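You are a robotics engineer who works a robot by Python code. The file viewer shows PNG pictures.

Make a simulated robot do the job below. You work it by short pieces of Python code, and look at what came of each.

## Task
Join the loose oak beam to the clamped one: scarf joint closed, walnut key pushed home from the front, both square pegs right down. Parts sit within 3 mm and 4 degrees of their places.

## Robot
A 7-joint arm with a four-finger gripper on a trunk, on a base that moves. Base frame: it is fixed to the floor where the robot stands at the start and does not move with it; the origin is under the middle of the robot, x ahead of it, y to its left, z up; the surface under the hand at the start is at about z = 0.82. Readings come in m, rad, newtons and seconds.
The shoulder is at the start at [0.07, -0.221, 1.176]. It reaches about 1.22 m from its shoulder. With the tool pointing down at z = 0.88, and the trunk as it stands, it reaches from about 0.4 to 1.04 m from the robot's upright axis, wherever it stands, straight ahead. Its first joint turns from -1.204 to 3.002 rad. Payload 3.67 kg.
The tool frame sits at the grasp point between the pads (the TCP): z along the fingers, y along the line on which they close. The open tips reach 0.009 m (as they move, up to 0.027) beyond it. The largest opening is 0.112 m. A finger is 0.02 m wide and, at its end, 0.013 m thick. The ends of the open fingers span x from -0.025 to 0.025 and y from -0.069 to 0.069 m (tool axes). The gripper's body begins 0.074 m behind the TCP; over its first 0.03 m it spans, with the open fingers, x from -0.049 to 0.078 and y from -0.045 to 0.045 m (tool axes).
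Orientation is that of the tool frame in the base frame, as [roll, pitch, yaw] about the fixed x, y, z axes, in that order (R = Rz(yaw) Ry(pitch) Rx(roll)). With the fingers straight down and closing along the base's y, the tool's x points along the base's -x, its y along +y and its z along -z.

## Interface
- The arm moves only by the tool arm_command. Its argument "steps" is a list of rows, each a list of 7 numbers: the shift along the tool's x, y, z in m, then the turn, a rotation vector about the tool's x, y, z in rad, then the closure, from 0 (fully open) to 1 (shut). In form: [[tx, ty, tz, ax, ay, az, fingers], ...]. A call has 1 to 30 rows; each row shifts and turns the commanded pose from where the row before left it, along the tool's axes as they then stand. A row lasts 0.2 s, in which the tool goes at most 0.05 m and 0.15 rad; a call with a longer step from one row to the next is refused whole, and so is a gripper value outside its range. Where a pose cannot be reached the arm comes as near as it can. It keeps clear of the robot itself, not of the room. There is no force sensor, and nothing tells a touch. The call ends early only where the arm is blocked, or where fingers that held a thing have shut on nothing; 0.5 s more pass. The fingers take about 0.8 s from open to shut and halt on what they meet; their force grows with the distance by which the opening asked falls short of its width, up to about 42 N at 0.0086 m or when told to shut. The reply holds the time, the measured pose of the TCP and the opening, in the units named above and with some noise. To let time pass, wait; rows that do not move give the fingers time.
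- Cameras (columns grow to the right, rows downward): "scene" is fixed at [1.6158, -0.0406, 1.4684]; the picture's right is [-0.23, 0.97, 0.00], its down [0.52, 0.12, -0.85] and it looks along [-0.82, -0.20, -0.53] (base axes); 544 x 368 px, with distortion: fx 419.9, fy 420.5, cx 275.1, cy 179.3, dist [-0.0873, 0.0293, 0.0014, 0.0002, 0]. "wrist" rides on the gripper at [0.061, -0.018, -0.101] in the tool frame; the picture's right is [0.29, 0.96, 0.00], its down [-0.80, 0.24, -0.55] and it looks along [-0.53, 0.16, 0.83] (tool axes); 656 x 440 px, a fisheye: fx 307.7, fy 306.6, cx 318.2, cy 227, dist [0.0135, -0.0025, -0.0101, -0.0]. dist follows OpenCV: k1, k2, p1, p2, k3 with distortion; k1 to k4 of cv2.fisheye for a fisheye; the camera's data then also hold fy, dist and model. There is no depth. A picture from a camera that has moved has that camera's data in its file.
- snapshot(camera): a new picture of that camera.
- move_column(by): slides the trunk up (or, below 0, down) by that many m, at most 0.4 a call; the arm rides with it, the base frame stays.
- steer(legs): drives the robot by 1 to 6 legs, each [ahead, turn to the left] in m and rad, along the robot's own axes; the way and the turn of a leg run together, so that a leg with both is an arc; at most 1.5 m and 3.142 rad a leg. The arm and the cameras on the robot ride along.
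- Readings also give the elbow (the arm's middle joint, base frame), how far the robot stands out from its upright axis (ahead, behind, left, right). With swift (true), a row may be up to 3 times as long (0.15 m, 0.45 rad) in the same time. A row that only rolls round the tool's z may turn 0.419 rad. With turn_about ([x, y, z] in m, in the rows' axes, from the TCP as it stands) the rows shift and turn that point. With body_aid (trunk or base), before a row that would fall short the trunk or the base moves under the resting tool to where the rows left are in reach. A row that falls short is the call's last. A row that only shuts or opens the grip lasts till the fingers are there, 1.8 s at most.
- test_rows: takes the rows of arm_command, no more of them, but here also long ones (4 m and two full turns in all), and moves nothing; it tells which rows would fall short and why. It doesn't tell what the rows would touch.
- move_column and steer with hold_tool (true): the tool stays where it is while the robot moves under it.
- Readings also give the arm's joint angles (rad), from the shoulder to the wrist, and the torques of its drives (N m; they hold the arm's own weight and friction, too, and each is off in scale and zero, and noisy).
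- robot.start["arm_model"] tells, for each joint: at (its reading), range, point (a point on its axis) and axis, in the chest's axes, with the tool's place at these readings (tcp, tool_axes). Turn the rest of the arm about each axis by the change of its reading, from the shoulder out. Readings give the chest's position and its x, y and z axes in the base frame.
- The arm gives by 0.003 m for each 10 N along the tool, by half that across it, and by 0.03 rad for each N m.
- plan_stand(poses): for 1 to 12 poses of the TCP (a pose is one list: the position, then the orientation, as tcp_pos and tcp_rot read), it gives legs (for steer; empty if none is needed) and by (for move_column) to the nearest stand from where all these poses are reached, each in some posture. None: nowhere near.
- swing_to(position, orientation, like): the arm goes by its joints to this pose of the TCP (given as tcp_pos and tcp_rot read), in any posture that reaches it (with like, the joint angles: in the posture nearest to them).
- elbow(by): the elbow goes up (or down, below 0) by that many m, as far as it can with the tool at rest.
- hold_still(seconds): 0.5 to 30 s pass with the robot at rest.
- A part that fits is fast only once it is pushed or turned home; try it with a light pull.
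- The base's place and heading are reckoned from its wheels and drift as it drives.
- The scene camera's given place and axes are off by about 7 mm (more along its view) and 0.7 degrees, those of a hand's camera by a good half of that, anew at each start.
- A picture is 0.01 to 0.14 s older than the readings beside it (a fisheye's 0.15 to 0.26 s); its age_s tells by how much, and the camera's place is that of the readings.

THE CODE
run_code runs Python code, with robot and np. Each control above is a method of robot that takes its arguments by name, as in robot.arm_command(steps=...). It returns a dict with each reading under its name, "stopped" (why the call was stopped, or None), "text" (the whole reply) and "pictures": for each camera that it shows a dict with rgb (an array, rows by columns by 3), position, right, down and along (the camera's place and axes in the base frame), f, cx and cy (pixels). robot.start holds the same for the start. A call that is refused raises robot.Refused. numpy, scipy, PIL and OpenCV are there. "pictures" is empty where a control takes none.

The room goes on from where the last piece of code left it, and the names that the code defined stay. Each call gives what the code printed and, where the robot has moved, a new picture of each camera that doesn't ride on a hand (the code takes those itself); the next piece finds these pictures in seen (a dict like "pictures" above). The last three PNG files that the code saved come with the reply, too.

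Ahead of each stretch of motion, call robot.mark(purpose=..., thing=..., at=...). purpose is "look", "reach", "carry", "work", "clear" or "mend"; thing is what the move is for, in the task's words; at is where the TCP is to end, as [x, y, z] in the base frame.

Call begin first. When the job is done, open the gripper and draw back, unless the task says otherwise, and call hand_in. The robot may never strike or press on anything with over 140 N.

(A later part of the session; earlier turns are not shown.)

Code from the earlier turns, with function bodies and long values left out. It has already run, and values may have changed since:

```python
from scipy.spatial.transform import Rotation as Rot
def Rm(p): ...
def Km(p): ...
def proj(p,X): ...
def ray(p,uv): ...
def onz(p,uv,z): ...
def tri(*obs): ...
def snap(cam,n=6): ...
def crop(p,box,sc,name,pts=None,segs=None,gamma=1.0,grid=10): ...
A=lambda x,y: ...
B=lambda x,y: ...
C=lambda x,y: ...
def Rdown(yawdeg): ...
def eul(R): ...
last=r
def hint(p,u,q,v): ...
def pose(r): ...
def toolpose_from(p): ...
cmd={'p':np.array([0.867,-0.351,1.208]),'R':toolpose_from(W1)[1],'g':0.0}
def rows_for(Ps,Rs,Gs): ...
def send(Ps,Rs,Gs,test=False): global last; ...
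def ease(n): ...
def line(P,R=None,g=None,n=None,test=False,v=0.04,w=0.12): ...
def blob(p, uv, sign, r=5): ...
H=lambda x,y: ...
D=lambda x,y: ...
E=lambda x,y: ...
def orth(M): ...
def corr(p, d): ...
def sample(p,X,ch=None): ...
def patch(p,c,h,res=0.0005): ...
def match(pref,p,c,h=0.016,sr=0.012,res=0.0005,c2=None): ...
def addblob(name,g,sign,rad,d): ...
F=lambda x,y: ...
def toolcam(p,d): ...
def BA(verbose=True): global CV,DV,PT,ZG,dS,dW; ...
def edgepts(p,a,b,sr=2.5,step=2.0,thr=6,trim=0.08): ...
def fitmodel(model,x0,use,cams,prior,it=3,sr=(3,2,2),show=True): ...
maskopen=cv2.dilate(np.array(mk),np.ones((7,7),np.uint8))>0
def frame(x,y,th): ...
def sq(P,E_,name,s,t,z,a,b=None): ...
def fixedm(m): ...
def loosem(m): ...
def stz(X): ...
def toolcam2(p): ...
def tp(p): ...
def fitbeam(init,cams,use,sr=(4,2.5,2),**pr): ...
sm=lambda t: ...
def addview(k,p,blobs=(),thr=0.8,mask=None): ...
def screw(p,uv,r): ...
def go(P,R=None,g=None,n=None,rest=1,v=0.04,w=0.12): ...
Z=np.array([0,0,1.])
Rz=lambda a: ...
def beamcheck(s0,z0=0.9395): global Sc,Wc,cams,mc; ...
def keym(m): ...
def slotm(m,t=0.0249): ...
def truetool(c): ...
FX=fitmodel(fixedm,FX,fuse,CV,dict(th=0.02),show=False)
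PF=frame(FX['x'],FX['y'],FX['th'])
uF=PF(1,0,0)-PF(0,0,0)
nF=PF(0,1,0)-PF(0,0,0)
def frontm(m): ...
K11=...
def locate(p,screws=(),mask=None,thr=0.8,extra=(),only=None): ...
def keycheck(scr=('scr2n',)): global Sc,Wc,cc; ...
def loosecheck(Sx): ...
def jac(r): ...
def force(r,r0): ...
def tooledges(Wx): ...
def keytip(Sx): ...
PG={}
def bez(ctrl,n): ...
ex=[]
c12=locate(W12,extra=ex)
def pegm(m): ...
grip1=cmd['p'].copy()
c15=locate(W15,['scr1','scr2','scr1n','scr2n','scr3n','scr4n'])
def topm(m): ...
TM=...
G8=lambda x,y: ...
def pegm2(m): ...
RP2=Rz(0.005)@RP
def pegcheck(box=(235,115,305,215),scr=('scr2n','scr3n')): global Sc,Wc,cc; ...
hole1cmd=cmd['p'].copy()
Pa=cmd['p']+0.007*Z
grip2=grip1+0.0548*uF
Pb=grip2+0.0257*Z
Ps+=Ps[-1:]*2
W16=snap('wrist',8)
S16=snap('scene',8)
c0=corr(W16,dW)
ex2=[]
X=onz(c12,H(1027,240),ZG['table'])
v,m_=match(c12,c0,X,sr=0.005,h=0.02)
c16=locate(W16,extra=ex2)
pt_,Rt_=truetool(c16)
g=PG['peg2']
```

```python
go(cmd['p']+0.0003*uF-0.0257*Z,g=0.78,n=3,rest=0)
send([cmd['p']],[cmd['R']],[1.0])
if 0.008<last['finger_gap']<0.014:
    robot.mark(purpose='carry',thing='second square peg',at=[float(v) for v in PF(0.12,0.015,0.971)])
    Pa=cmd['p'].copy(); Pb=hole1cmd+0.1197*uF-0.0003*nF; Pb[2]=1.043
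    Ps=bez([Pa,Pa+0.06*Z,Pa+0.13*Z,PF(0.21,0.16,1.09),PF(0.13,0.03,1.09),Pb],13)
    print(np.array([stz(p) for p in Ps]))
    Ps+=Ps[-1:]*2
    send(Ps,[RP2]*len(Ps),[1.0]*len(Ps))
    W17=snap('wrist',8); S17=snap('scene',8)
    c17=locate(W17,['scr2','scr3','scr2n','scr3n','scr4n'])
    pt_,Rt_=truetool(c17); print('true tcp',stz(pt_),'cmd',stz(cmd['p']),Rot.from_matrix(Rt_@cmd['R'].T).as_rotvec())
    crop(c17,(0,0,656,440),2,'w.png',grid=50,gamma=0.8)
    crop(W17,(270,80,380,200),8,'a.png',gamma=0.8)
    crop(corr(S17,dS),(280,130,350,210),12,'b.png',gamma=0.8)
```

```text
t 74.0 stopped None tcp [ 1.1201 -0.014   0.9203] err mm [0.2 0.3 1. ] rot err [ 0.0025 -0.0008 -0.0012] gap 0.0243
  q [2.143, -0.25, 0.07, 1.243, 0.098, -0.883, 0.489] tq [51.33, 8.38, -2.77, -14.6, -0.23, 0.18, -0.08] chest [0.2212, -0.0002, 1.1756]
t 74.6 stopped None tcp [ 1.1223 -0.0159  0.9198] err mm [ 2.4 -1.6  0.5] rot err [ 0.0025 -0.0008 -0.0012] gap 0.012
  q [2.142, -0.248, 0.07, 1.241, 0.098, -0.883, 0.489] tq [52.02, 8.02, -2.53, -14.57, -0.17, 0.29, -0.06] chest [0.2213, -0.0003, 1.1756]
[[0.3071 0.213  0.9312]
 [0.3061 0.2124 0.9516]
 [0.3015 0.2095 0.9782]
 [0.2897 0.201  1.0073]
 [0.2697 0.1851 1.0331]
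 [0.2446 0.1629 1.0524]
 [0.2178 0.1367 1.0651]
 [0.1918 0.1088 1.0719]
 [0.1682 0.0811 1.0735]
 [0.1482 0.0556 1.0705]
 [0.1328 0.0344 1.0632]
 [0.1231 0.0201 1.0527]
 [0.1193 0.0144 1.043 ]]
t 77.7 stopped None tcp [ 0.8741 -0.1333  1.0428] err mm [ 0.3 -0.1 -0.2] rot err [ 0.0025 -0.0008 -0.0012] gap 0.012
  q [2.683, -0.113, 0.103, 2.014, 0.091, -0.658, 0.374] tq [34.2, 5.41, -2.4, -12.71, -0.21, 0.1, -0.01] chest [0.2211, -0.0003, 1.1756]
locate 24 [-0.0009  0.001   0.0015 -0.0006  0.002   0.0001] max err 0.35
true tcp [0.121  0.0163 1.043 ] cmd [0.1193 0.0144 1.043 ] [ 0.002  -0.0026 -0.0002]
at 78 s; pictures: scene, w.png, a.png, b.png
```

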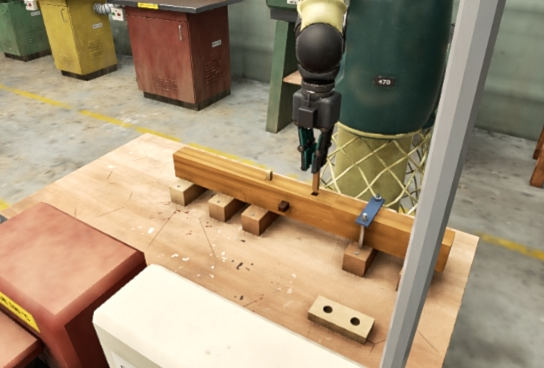

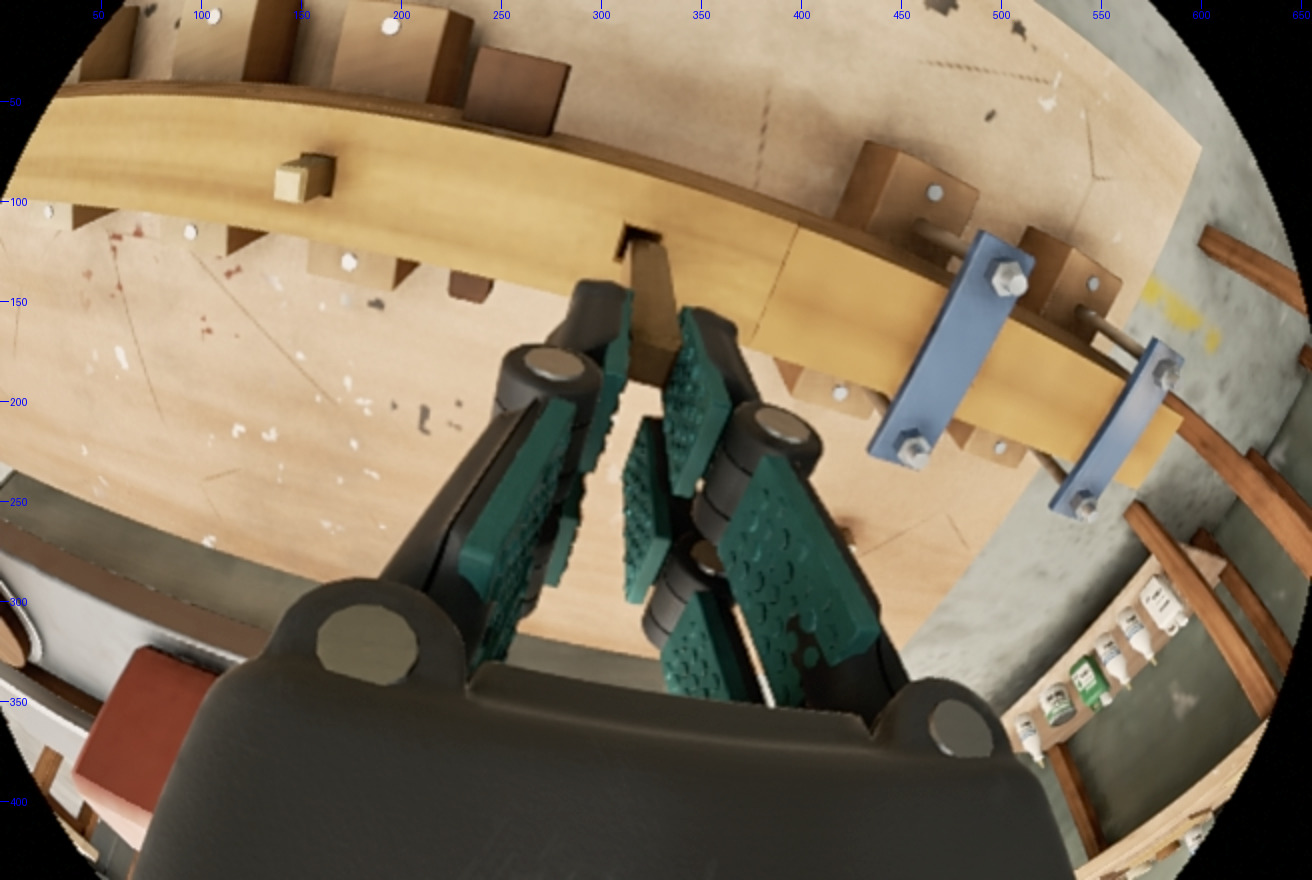

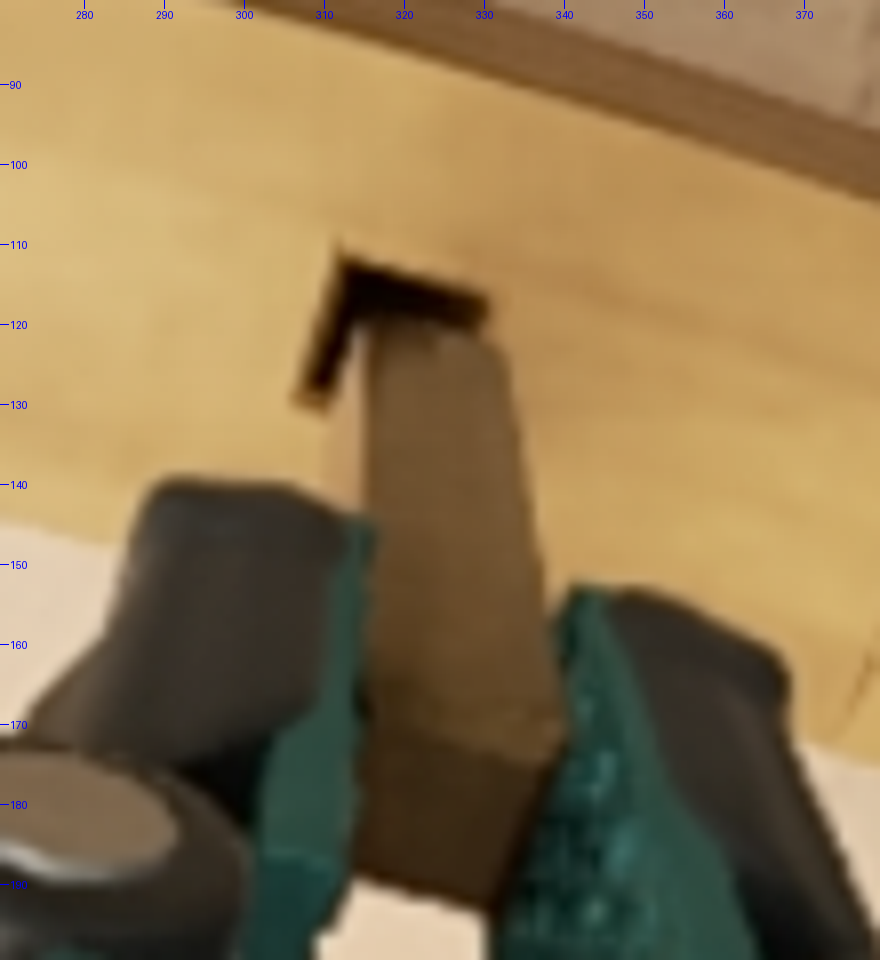

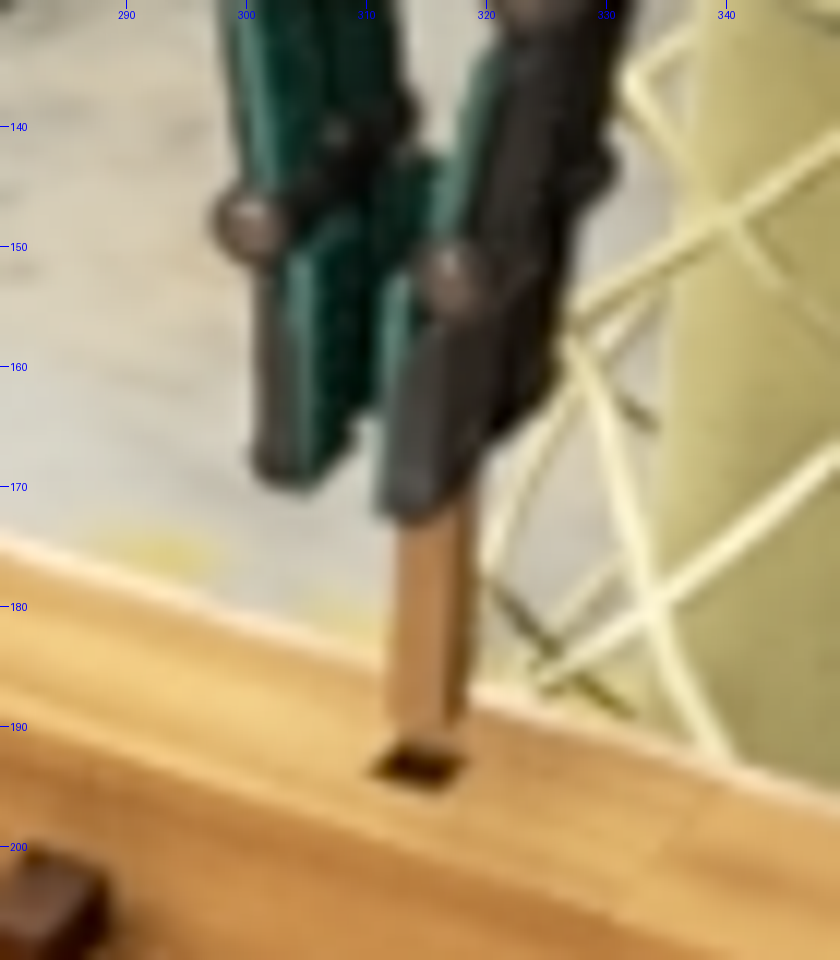

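```python
print('mouth corners',[stz(onz(c17,G8(*u),TM['z'])) for u in [(338,240),(503,295),(290,404)]])
for zb in (0.952,): print(zb,'peg low corners',[stz(onz(c17,G8(*u),zb)) for u in [(368,314),(504,345)]])
TM2=fitmodel(topm,TM,{'W':['b0','b3']+[a+b for a in 'BD' for b in 'nf']+['Cn']},{'W':c17},dict(hs=1e-4,z=2e-4),sr=(1.5,1.2,1.2))
q=stz(pt_+Rt_@np.array([0.0155,0,0.009]))
m=dict(s=q[0],t=q[1],z=q[2],th=FX['th'],ru=0,rn=0,a=0.0118,at=0.009,l0=0.025,l1=0.081)
p2=fitmodel(pegm2,m,{'S':['v1','v3l','v2l'],'W':['t0','t2','v1','v0','b0']},{'S':corr(S17,dS),'W':c17},dict(th=0.01,ru=0.03,rn=0.03,l0=1e-5,l1=0.0005,z=0.0007,a=0.0002,at=0.0003),sr=(2.5,1.5,1.2))
E_=pegm(p2); print('peg low centre',stz(np.mean([E_['b%d'%i][0] for i in range(4)],0)))
```

```text
mouth corners [array([ 0.1125, -0.0081,  0.9387]), array([ 0.1274, -0.0076,  0.9387]), array([0.1127, 0.0072, 0.9387])]
0.952 peg low corners [array([ 0.1159, -0.0056,  0.952 ]), array([ 0.1271, -0.0063,  0.952 ])]
W:b0(10) 0.01/0.10; W:b3(10) 0.03/0.15; W:Bn(32) -0.05/0.16; W:Bf(31) -0.00/0.20; W:Dn(22) 0.00/0.10; W:Df(19) -0.10/0.12; W:Cn(55) -0.00/0.12;
{'z': 0.9388, 's1': 0.0003, 't1': 0.0, 's2': 0.1201, 't2': 0.0003, 'hs': 0.0147, 'tA': 0.001, 'tB': 0.0004, 'tC': -0.0004, 'tD': -0.0003}
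S:v1(10) -0.55/0.20; S:v3l(7) -0.13/0.16; S:v2l(4) -0.44/0.05; W:t0(10) -0.06/0.26; W:t2(9) -0.01/0.13; W:v1(15) -0.11/0.21; W:v0(10) -0.06/0.06; W:b0(8) 0.06/0.36;
{'s': 0.1209, 't': 0.0001, 'z': 1.0339, 'th': 0.3312, 'ru': 0.0074, 'rn': 0.0006, 'a': 0.0118, 'at': 0.0091, 'l0': 0.025, 'l1': 0.081}
peg low centre [ 0.121  -0.0005  0.9529]
at 78 s; pictures: none, as the robot has not moved
```

```python
free=last; P0=cmd['p'].copy(); d=-0.0011*uF+0.0001*nF
Ps=[P0+d*a-z*Z for a,z in [(0.8,0.002),(1,0.005),(1,0.009),(1,0.013),(1,0.018),(1,0.023)]]
send(Ps,[RP2]*len(Ps),[1.0]*len(Ps))
f=force(last,free); print(f)
if f[2]>-6 and last['tcp_pos'][2]-cmd['p'][2]<0.003:
    robot.mark(purpose='work',thing='second square peg',at=[float(v) for v in PF(0.12,0.015,0.971)])
    free=last
    go(cmd['p']-0.037*Z,n=7,rest=1)
pegcheck((270,130,350,230),('scr3','scr4n'))
```

```text
t 79.4 stopped None tcp [ 0.8729 -0.1348  1.0199] err mm [-0.6 -0.5 -0.1] rot err [ 0.0019 -0.0027 -0.0012] gap 0.012
  q [2.648, -0.115, 0.101, 2.026, 0.093, -0.613, 0.372] tq [34.13, 5.88, -2.48, -12.05, -0.27, 0.05, -0.1] chest [0.2212, -0.0004, 1.1756]
[-0.5 -0.1 -0.8]
t 81.3 stopped None tcp [ 0.8742 -0.1346  0.9821] err mm [ 0.7 -0.3 -0.9] rot err [ 0.0034 -0.0011 -0.0012] gap 0.012
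  q [2.587, -0.117, 0.099, 2.032, 0.096, -0.545, 0.368] tq [35.27, 5.09, -2.66, -10.63, -0.43, 0.05, -0.02] chest [0.2212, -0.0003, 1.1756]
force [-1.   0.2 -1.2]
locate 17 [ 0.0006 -0.0005 -0.0004 -0.0011 -0.0004  0.0009] max err 8.94
true tcp [0.12   0.0154 0.9823] cmd [0.1182 0.0145 0.983 ]
loose beam [0.001  0.0006 0.9389] -0.0031
at 81 s; pictures: scene, a.png, b.png
```

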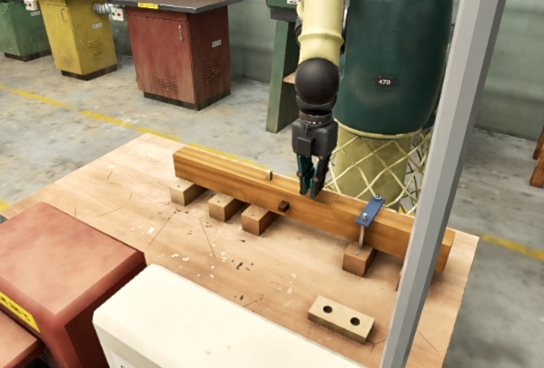

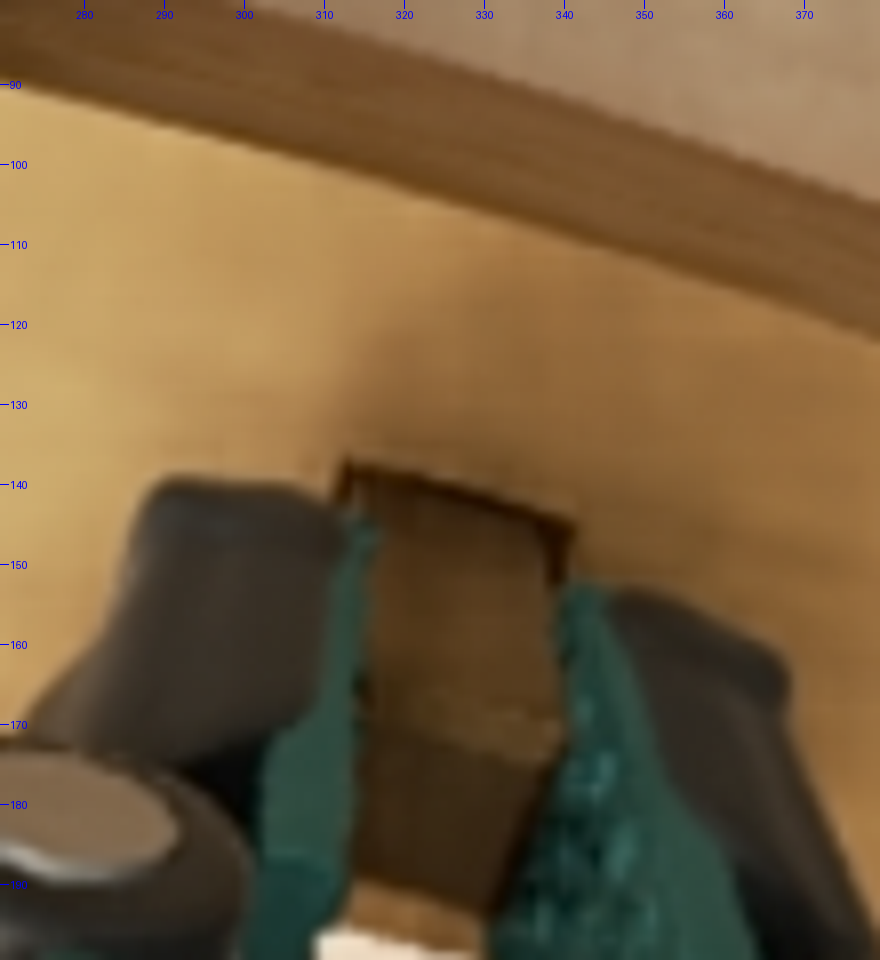

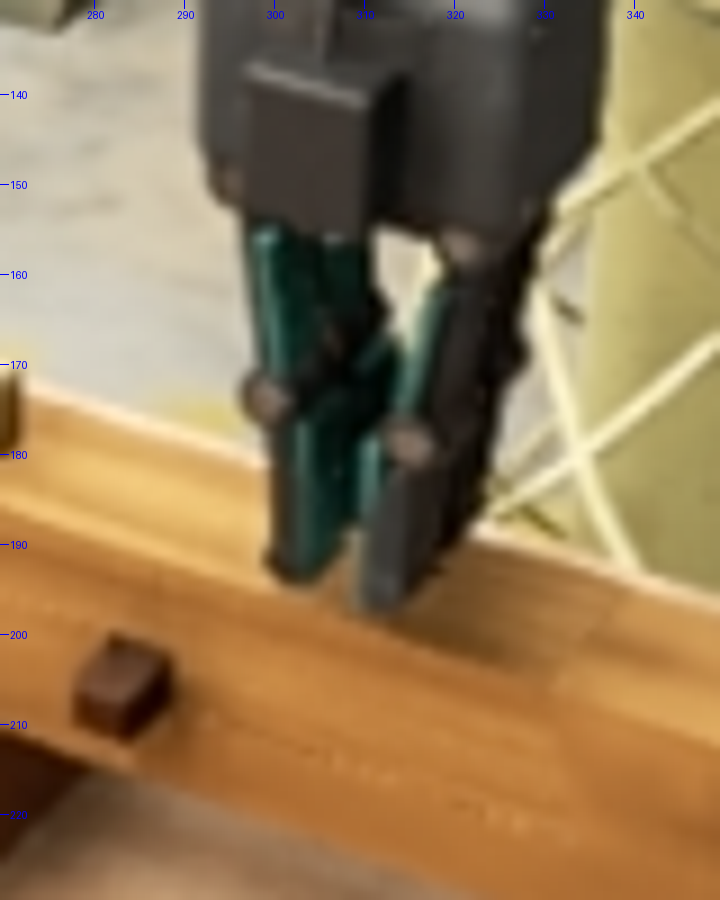

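```python
free=last
go(cmd['p']-0.020*Z+0.0003*uF,n=6,rest=1)
pegcheck((270,130,350,230),('scr4n',))
```

```text
t 82.8 stopped None tcp [ 0.8744 -0.1348  0.9712] err mm [ 0.8 -0.8  8.2] rot err [ 0.0049  0.0037 -0.0013] gap 0.012
  q [2.562, -0.117, 0.099, 2.025, 0.096, -0.534, 0.367] tq [24.64, 4.08, -1.53, -5.18, -0.3, 0.42, -0.11] chest [0.2197, -0.0004, 1.1764]
force [  1.5   0.8 -20.8]
locate 17 [ 0.     -0.      0.0009 -0.0009  0.0002  0.0011] max err 0.22
true tcp [0.1199 0.0161 0.9707] cmd [0.1185 0.0145 0.963 ]
loose beam [0.001  0.0007 0.9389] -0.0027
at 83 s; pictures: scene, a.png, b.png
```

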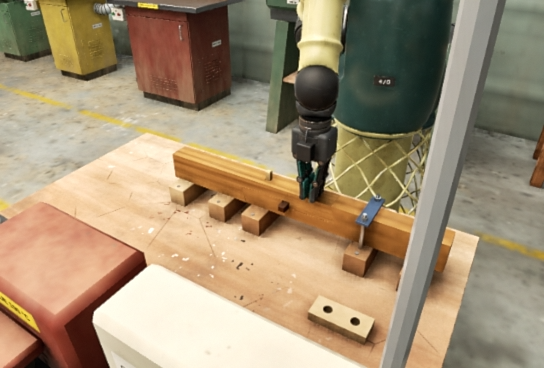

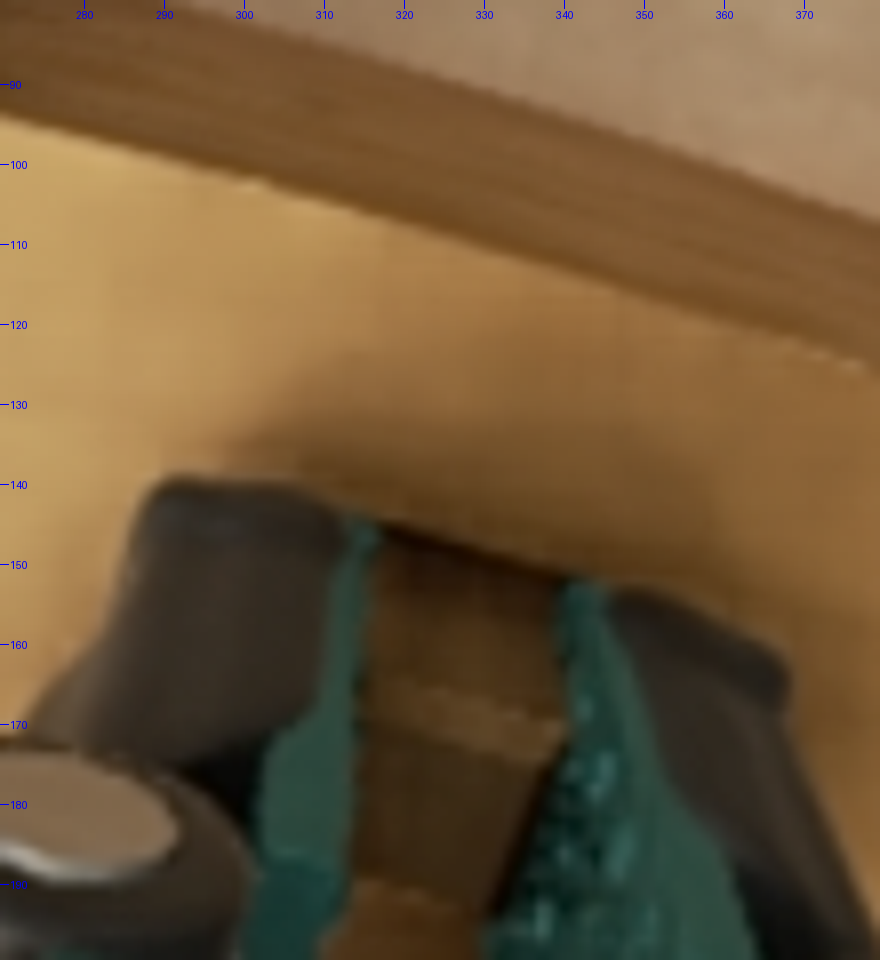

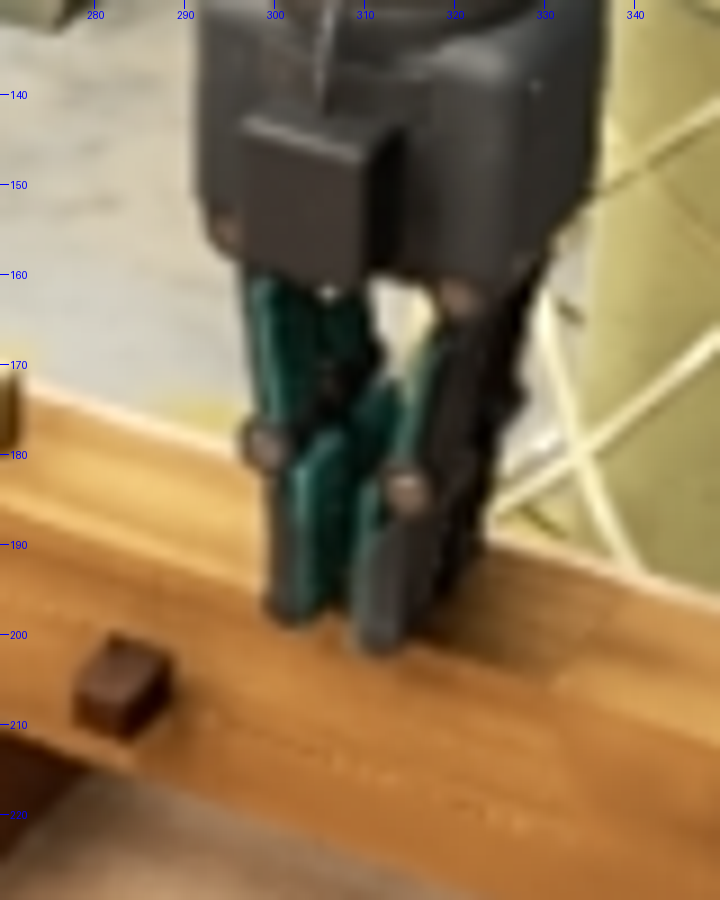

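```python
Pb=PF(0.08,-0.04,1.11)
robot.mark(purpose='clear',thing='second square peg',at=[float(v) for v in Pb])
Pa=cmd['p']+0.007*Z
send([Pa,Pa],[cmd['R']]*2,[1.0,0.68])
Ps=bez([Pa,Pa+0.08*Z,Pb],7); Gs=[0.68*(1-sm((k-1)/5)) for k in range(1,8)]
send(Ps+Ps[-1:],[RP2]*8,Gs+[0.0])
W18=snap('wrist',8); S18=snap('scene',8); loosecheck(S18); keytip(S18)
c18=locate(W18,['scr3n'],mask=maskopen); s18=corr(S18,dS)
for s_ in (0.0,0.12):
    m=dict(s=s_,t=0,z=0.962,th=FX['th'],ru=0,rn=0,a=0.0118,at=0.009,l0=0.003,l1=0.021)
    fitmodel(pegm,m,{'S':['v1','v3','v2','t1'],'W':['t0','t1','t2','t3']},{'S':s18,'W':c18},dict(th=0.03,ru=0.02,rn=0.02,l0=1e-5,l1=1e-5,a=0.0002,at=0.0003,s=0.001,t=0.001),sr=(1.6,1.3,1.2))
o=PF(0.06,-0.025,0.9105); k1=dict(K11); k1.update(x=o[0],y=o[1],z=o[2],th=FX['th']+np.pi/2,pitch=0,roll=0,hl=0.0297)
Kf=fitmodel(keym,k1,{'W':['htL','htR','eb'],'W17':['htR','et','tip'],'W15':['htL','et']},{'W':c18,'W17':c17,'W15':c15},dict(th=0.05,pitch=0.003,roll=0.003,hw=0.0005,L=5e-4,h=0.0003,hl=0.0003,z=0.0005),sr=(2,1.5,1.3))
print('key shoulder',stz([Kf['x'],Kf['y'],Kf['z']]),np.degrees(Kf['th']-FX['th'])-90)
crop(c18,(0,0,656,440),2,'w.png',grid=50,gamma=0.8)
crop(s18,(160,130,400,270),6,'b.png',gamma=0.9)
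```

```text
t 83.6 stopped None tcp [ 0.8733 -0.1335  0.9705] err mm [-0.3  0.5  0.5] rot err [ 0.0009 -0.0024 -0.0022] gap 0.036
  q [2.566, -0.122, 0.099, 2.035, 0.096, -0.522, 0.37] tq [36.62, 4.76, -1.92, -10.37, -0.14, 0.21, -0.06] chest [0.2214, 0.0005, 1.1752]
t 85.6 stopped None tcp [ 0.8098 -0.1524  1.1104] err mm [-0.2  1.8  0.4] rot err [-0.0012 -0.0017 -0.0022] gap 0.112
  q [2.873, -0.084, 0.098, 2.138, 0.082, -0.726, 0.358] tq [27.19, 4.26, -2.2, -13.24, -0.24, 0.07, -0.04] chest [0.2218, -0.0003, 1.1754]
loose beam [0.001  0.0008 0.9389] -0.0022
{'t': 0.0485, 't2': 0.0477}
locate 21 [ 0.0007 -0.0007  0.0004 -0.001   0.001   0.001 ] max err 0.25
S:v1(3) -0.09/0.10; S:v3(2) -0.04/0.35; S:v2(3) 0.31/0.10; S:t1(3) 0.21/0.21; W:t0(5) -0.08/0.33; W:t1(4) -0.01/0.42; W:t2(5) 0.01/0.09; W:t3(5) 0.08/0.18;
{'s': 0.0001, 't': 0.0005, 'z': 0.9609, 'th': 0.3048, 'ru': 0.0036, 'rn': -0.0001, 'a': 0.0118, 'at': 0.0099, 'l0': 0.003, 'l1': 0.021}
S:v1(3) -0.02/0.08; S:v3(3) 0.09/0.36; S:v2(2) -0.16/0.05; S:t1(3) -0.02/0.22; W:t0(4) 0.23/0.18; W:t1(4) 0.00/0.28; W:t2(5) 0.23/0.17; W:t3(1) -0.70/0.00;
{'s': 0.1201, 't': 0.0003, 'z': 0.9609, 'th': 0.2966, 'ru': -0.0182, 'rn': -0.0101, 'a': 0.0118, 'at': 0.0095, 'l0': 0.003, 'l1': 0.021}
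W:htL(14) 0.10/0.24; W:htR(10) 0.31/0.46; W:eb(16) 0.09/0.08; W17:htR(18) -0.08/0.20; W17:et(21) -0.21/0.14; W17:tip(10) 0.02/0.18; W15:htL(17) -0.10/0.14; W15:et(20) 0.10/0.08;
{'x': 0.8182, 'y': -0.1774, 'z': 0.9113, 'th': 1.8764, 'pitch': 0.0012, 'roll': -0.0008, 'hl': 0.0299, 'hw': 0.0336, 'w0': 0.0208, 'w1': 0.0173, 'L': 0.0721, 'h': 0.0139}
key shoulder [ 0.0603 -0.0252  0.9113] -0.10038252802301884
at 86 s; pictures: scene, w.png, b.png
```

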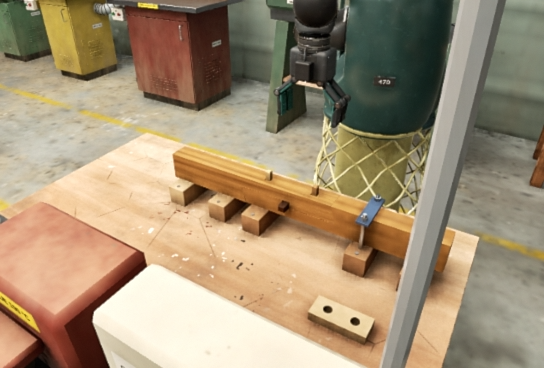

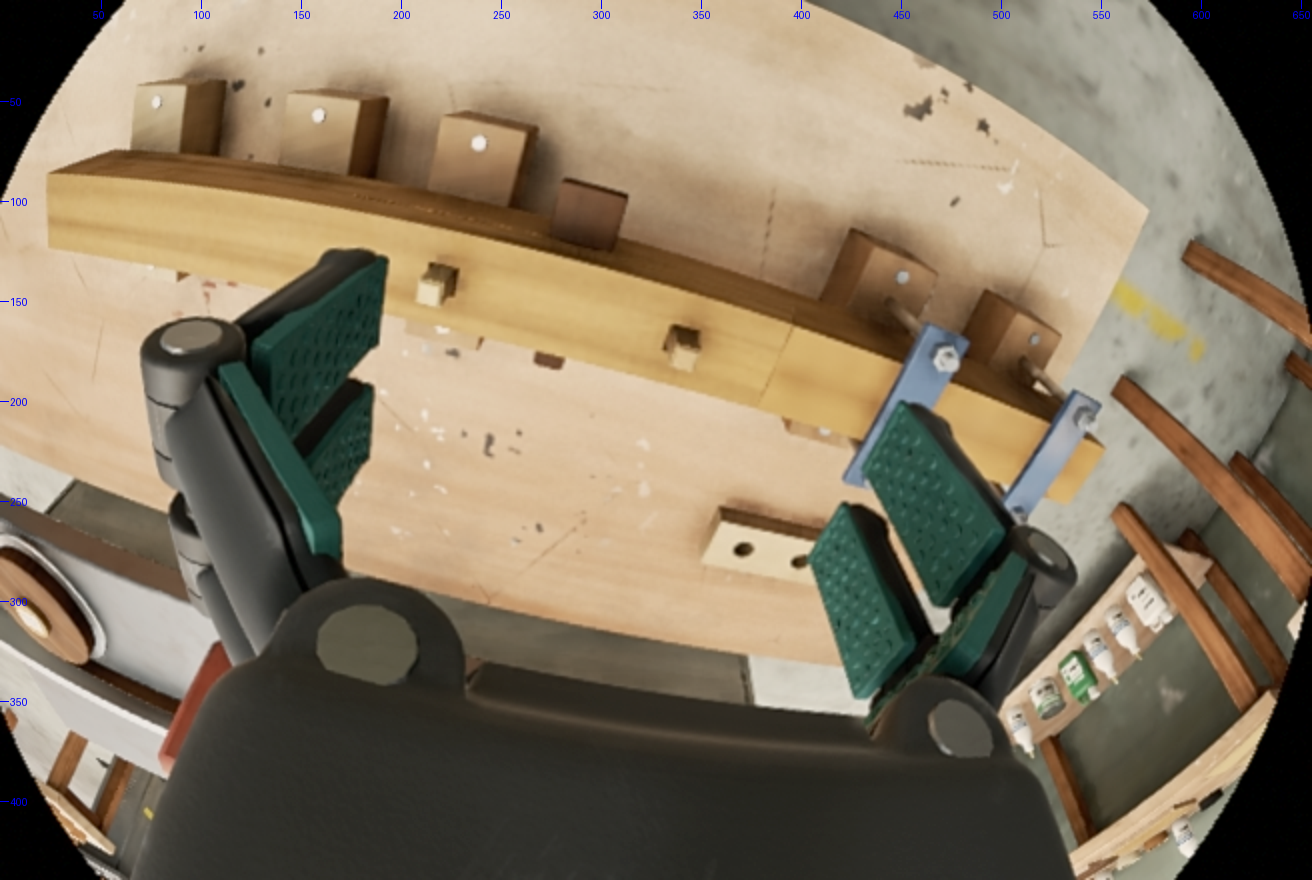

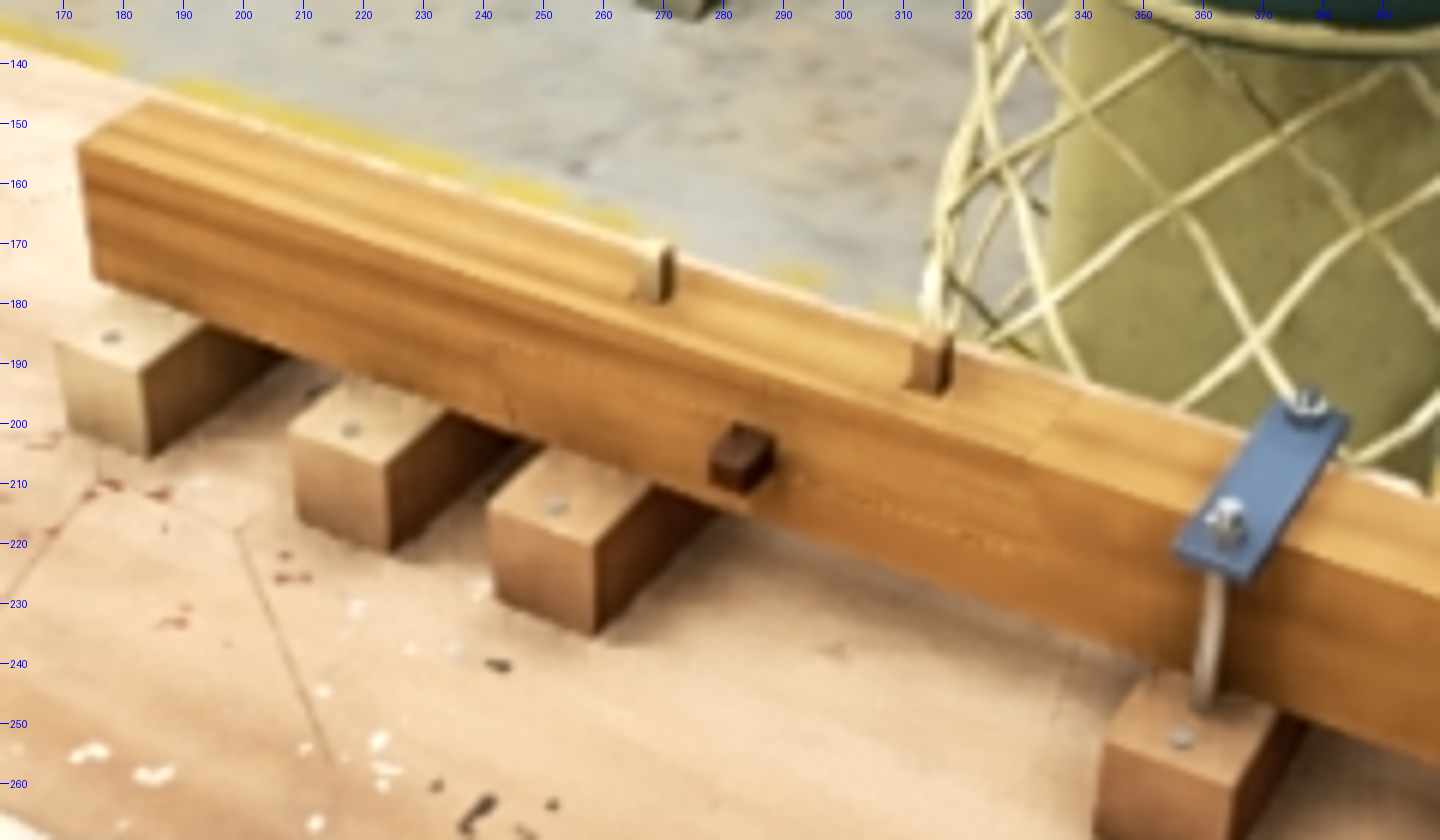

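Request:
hand_in()

```text
Handed in.
```

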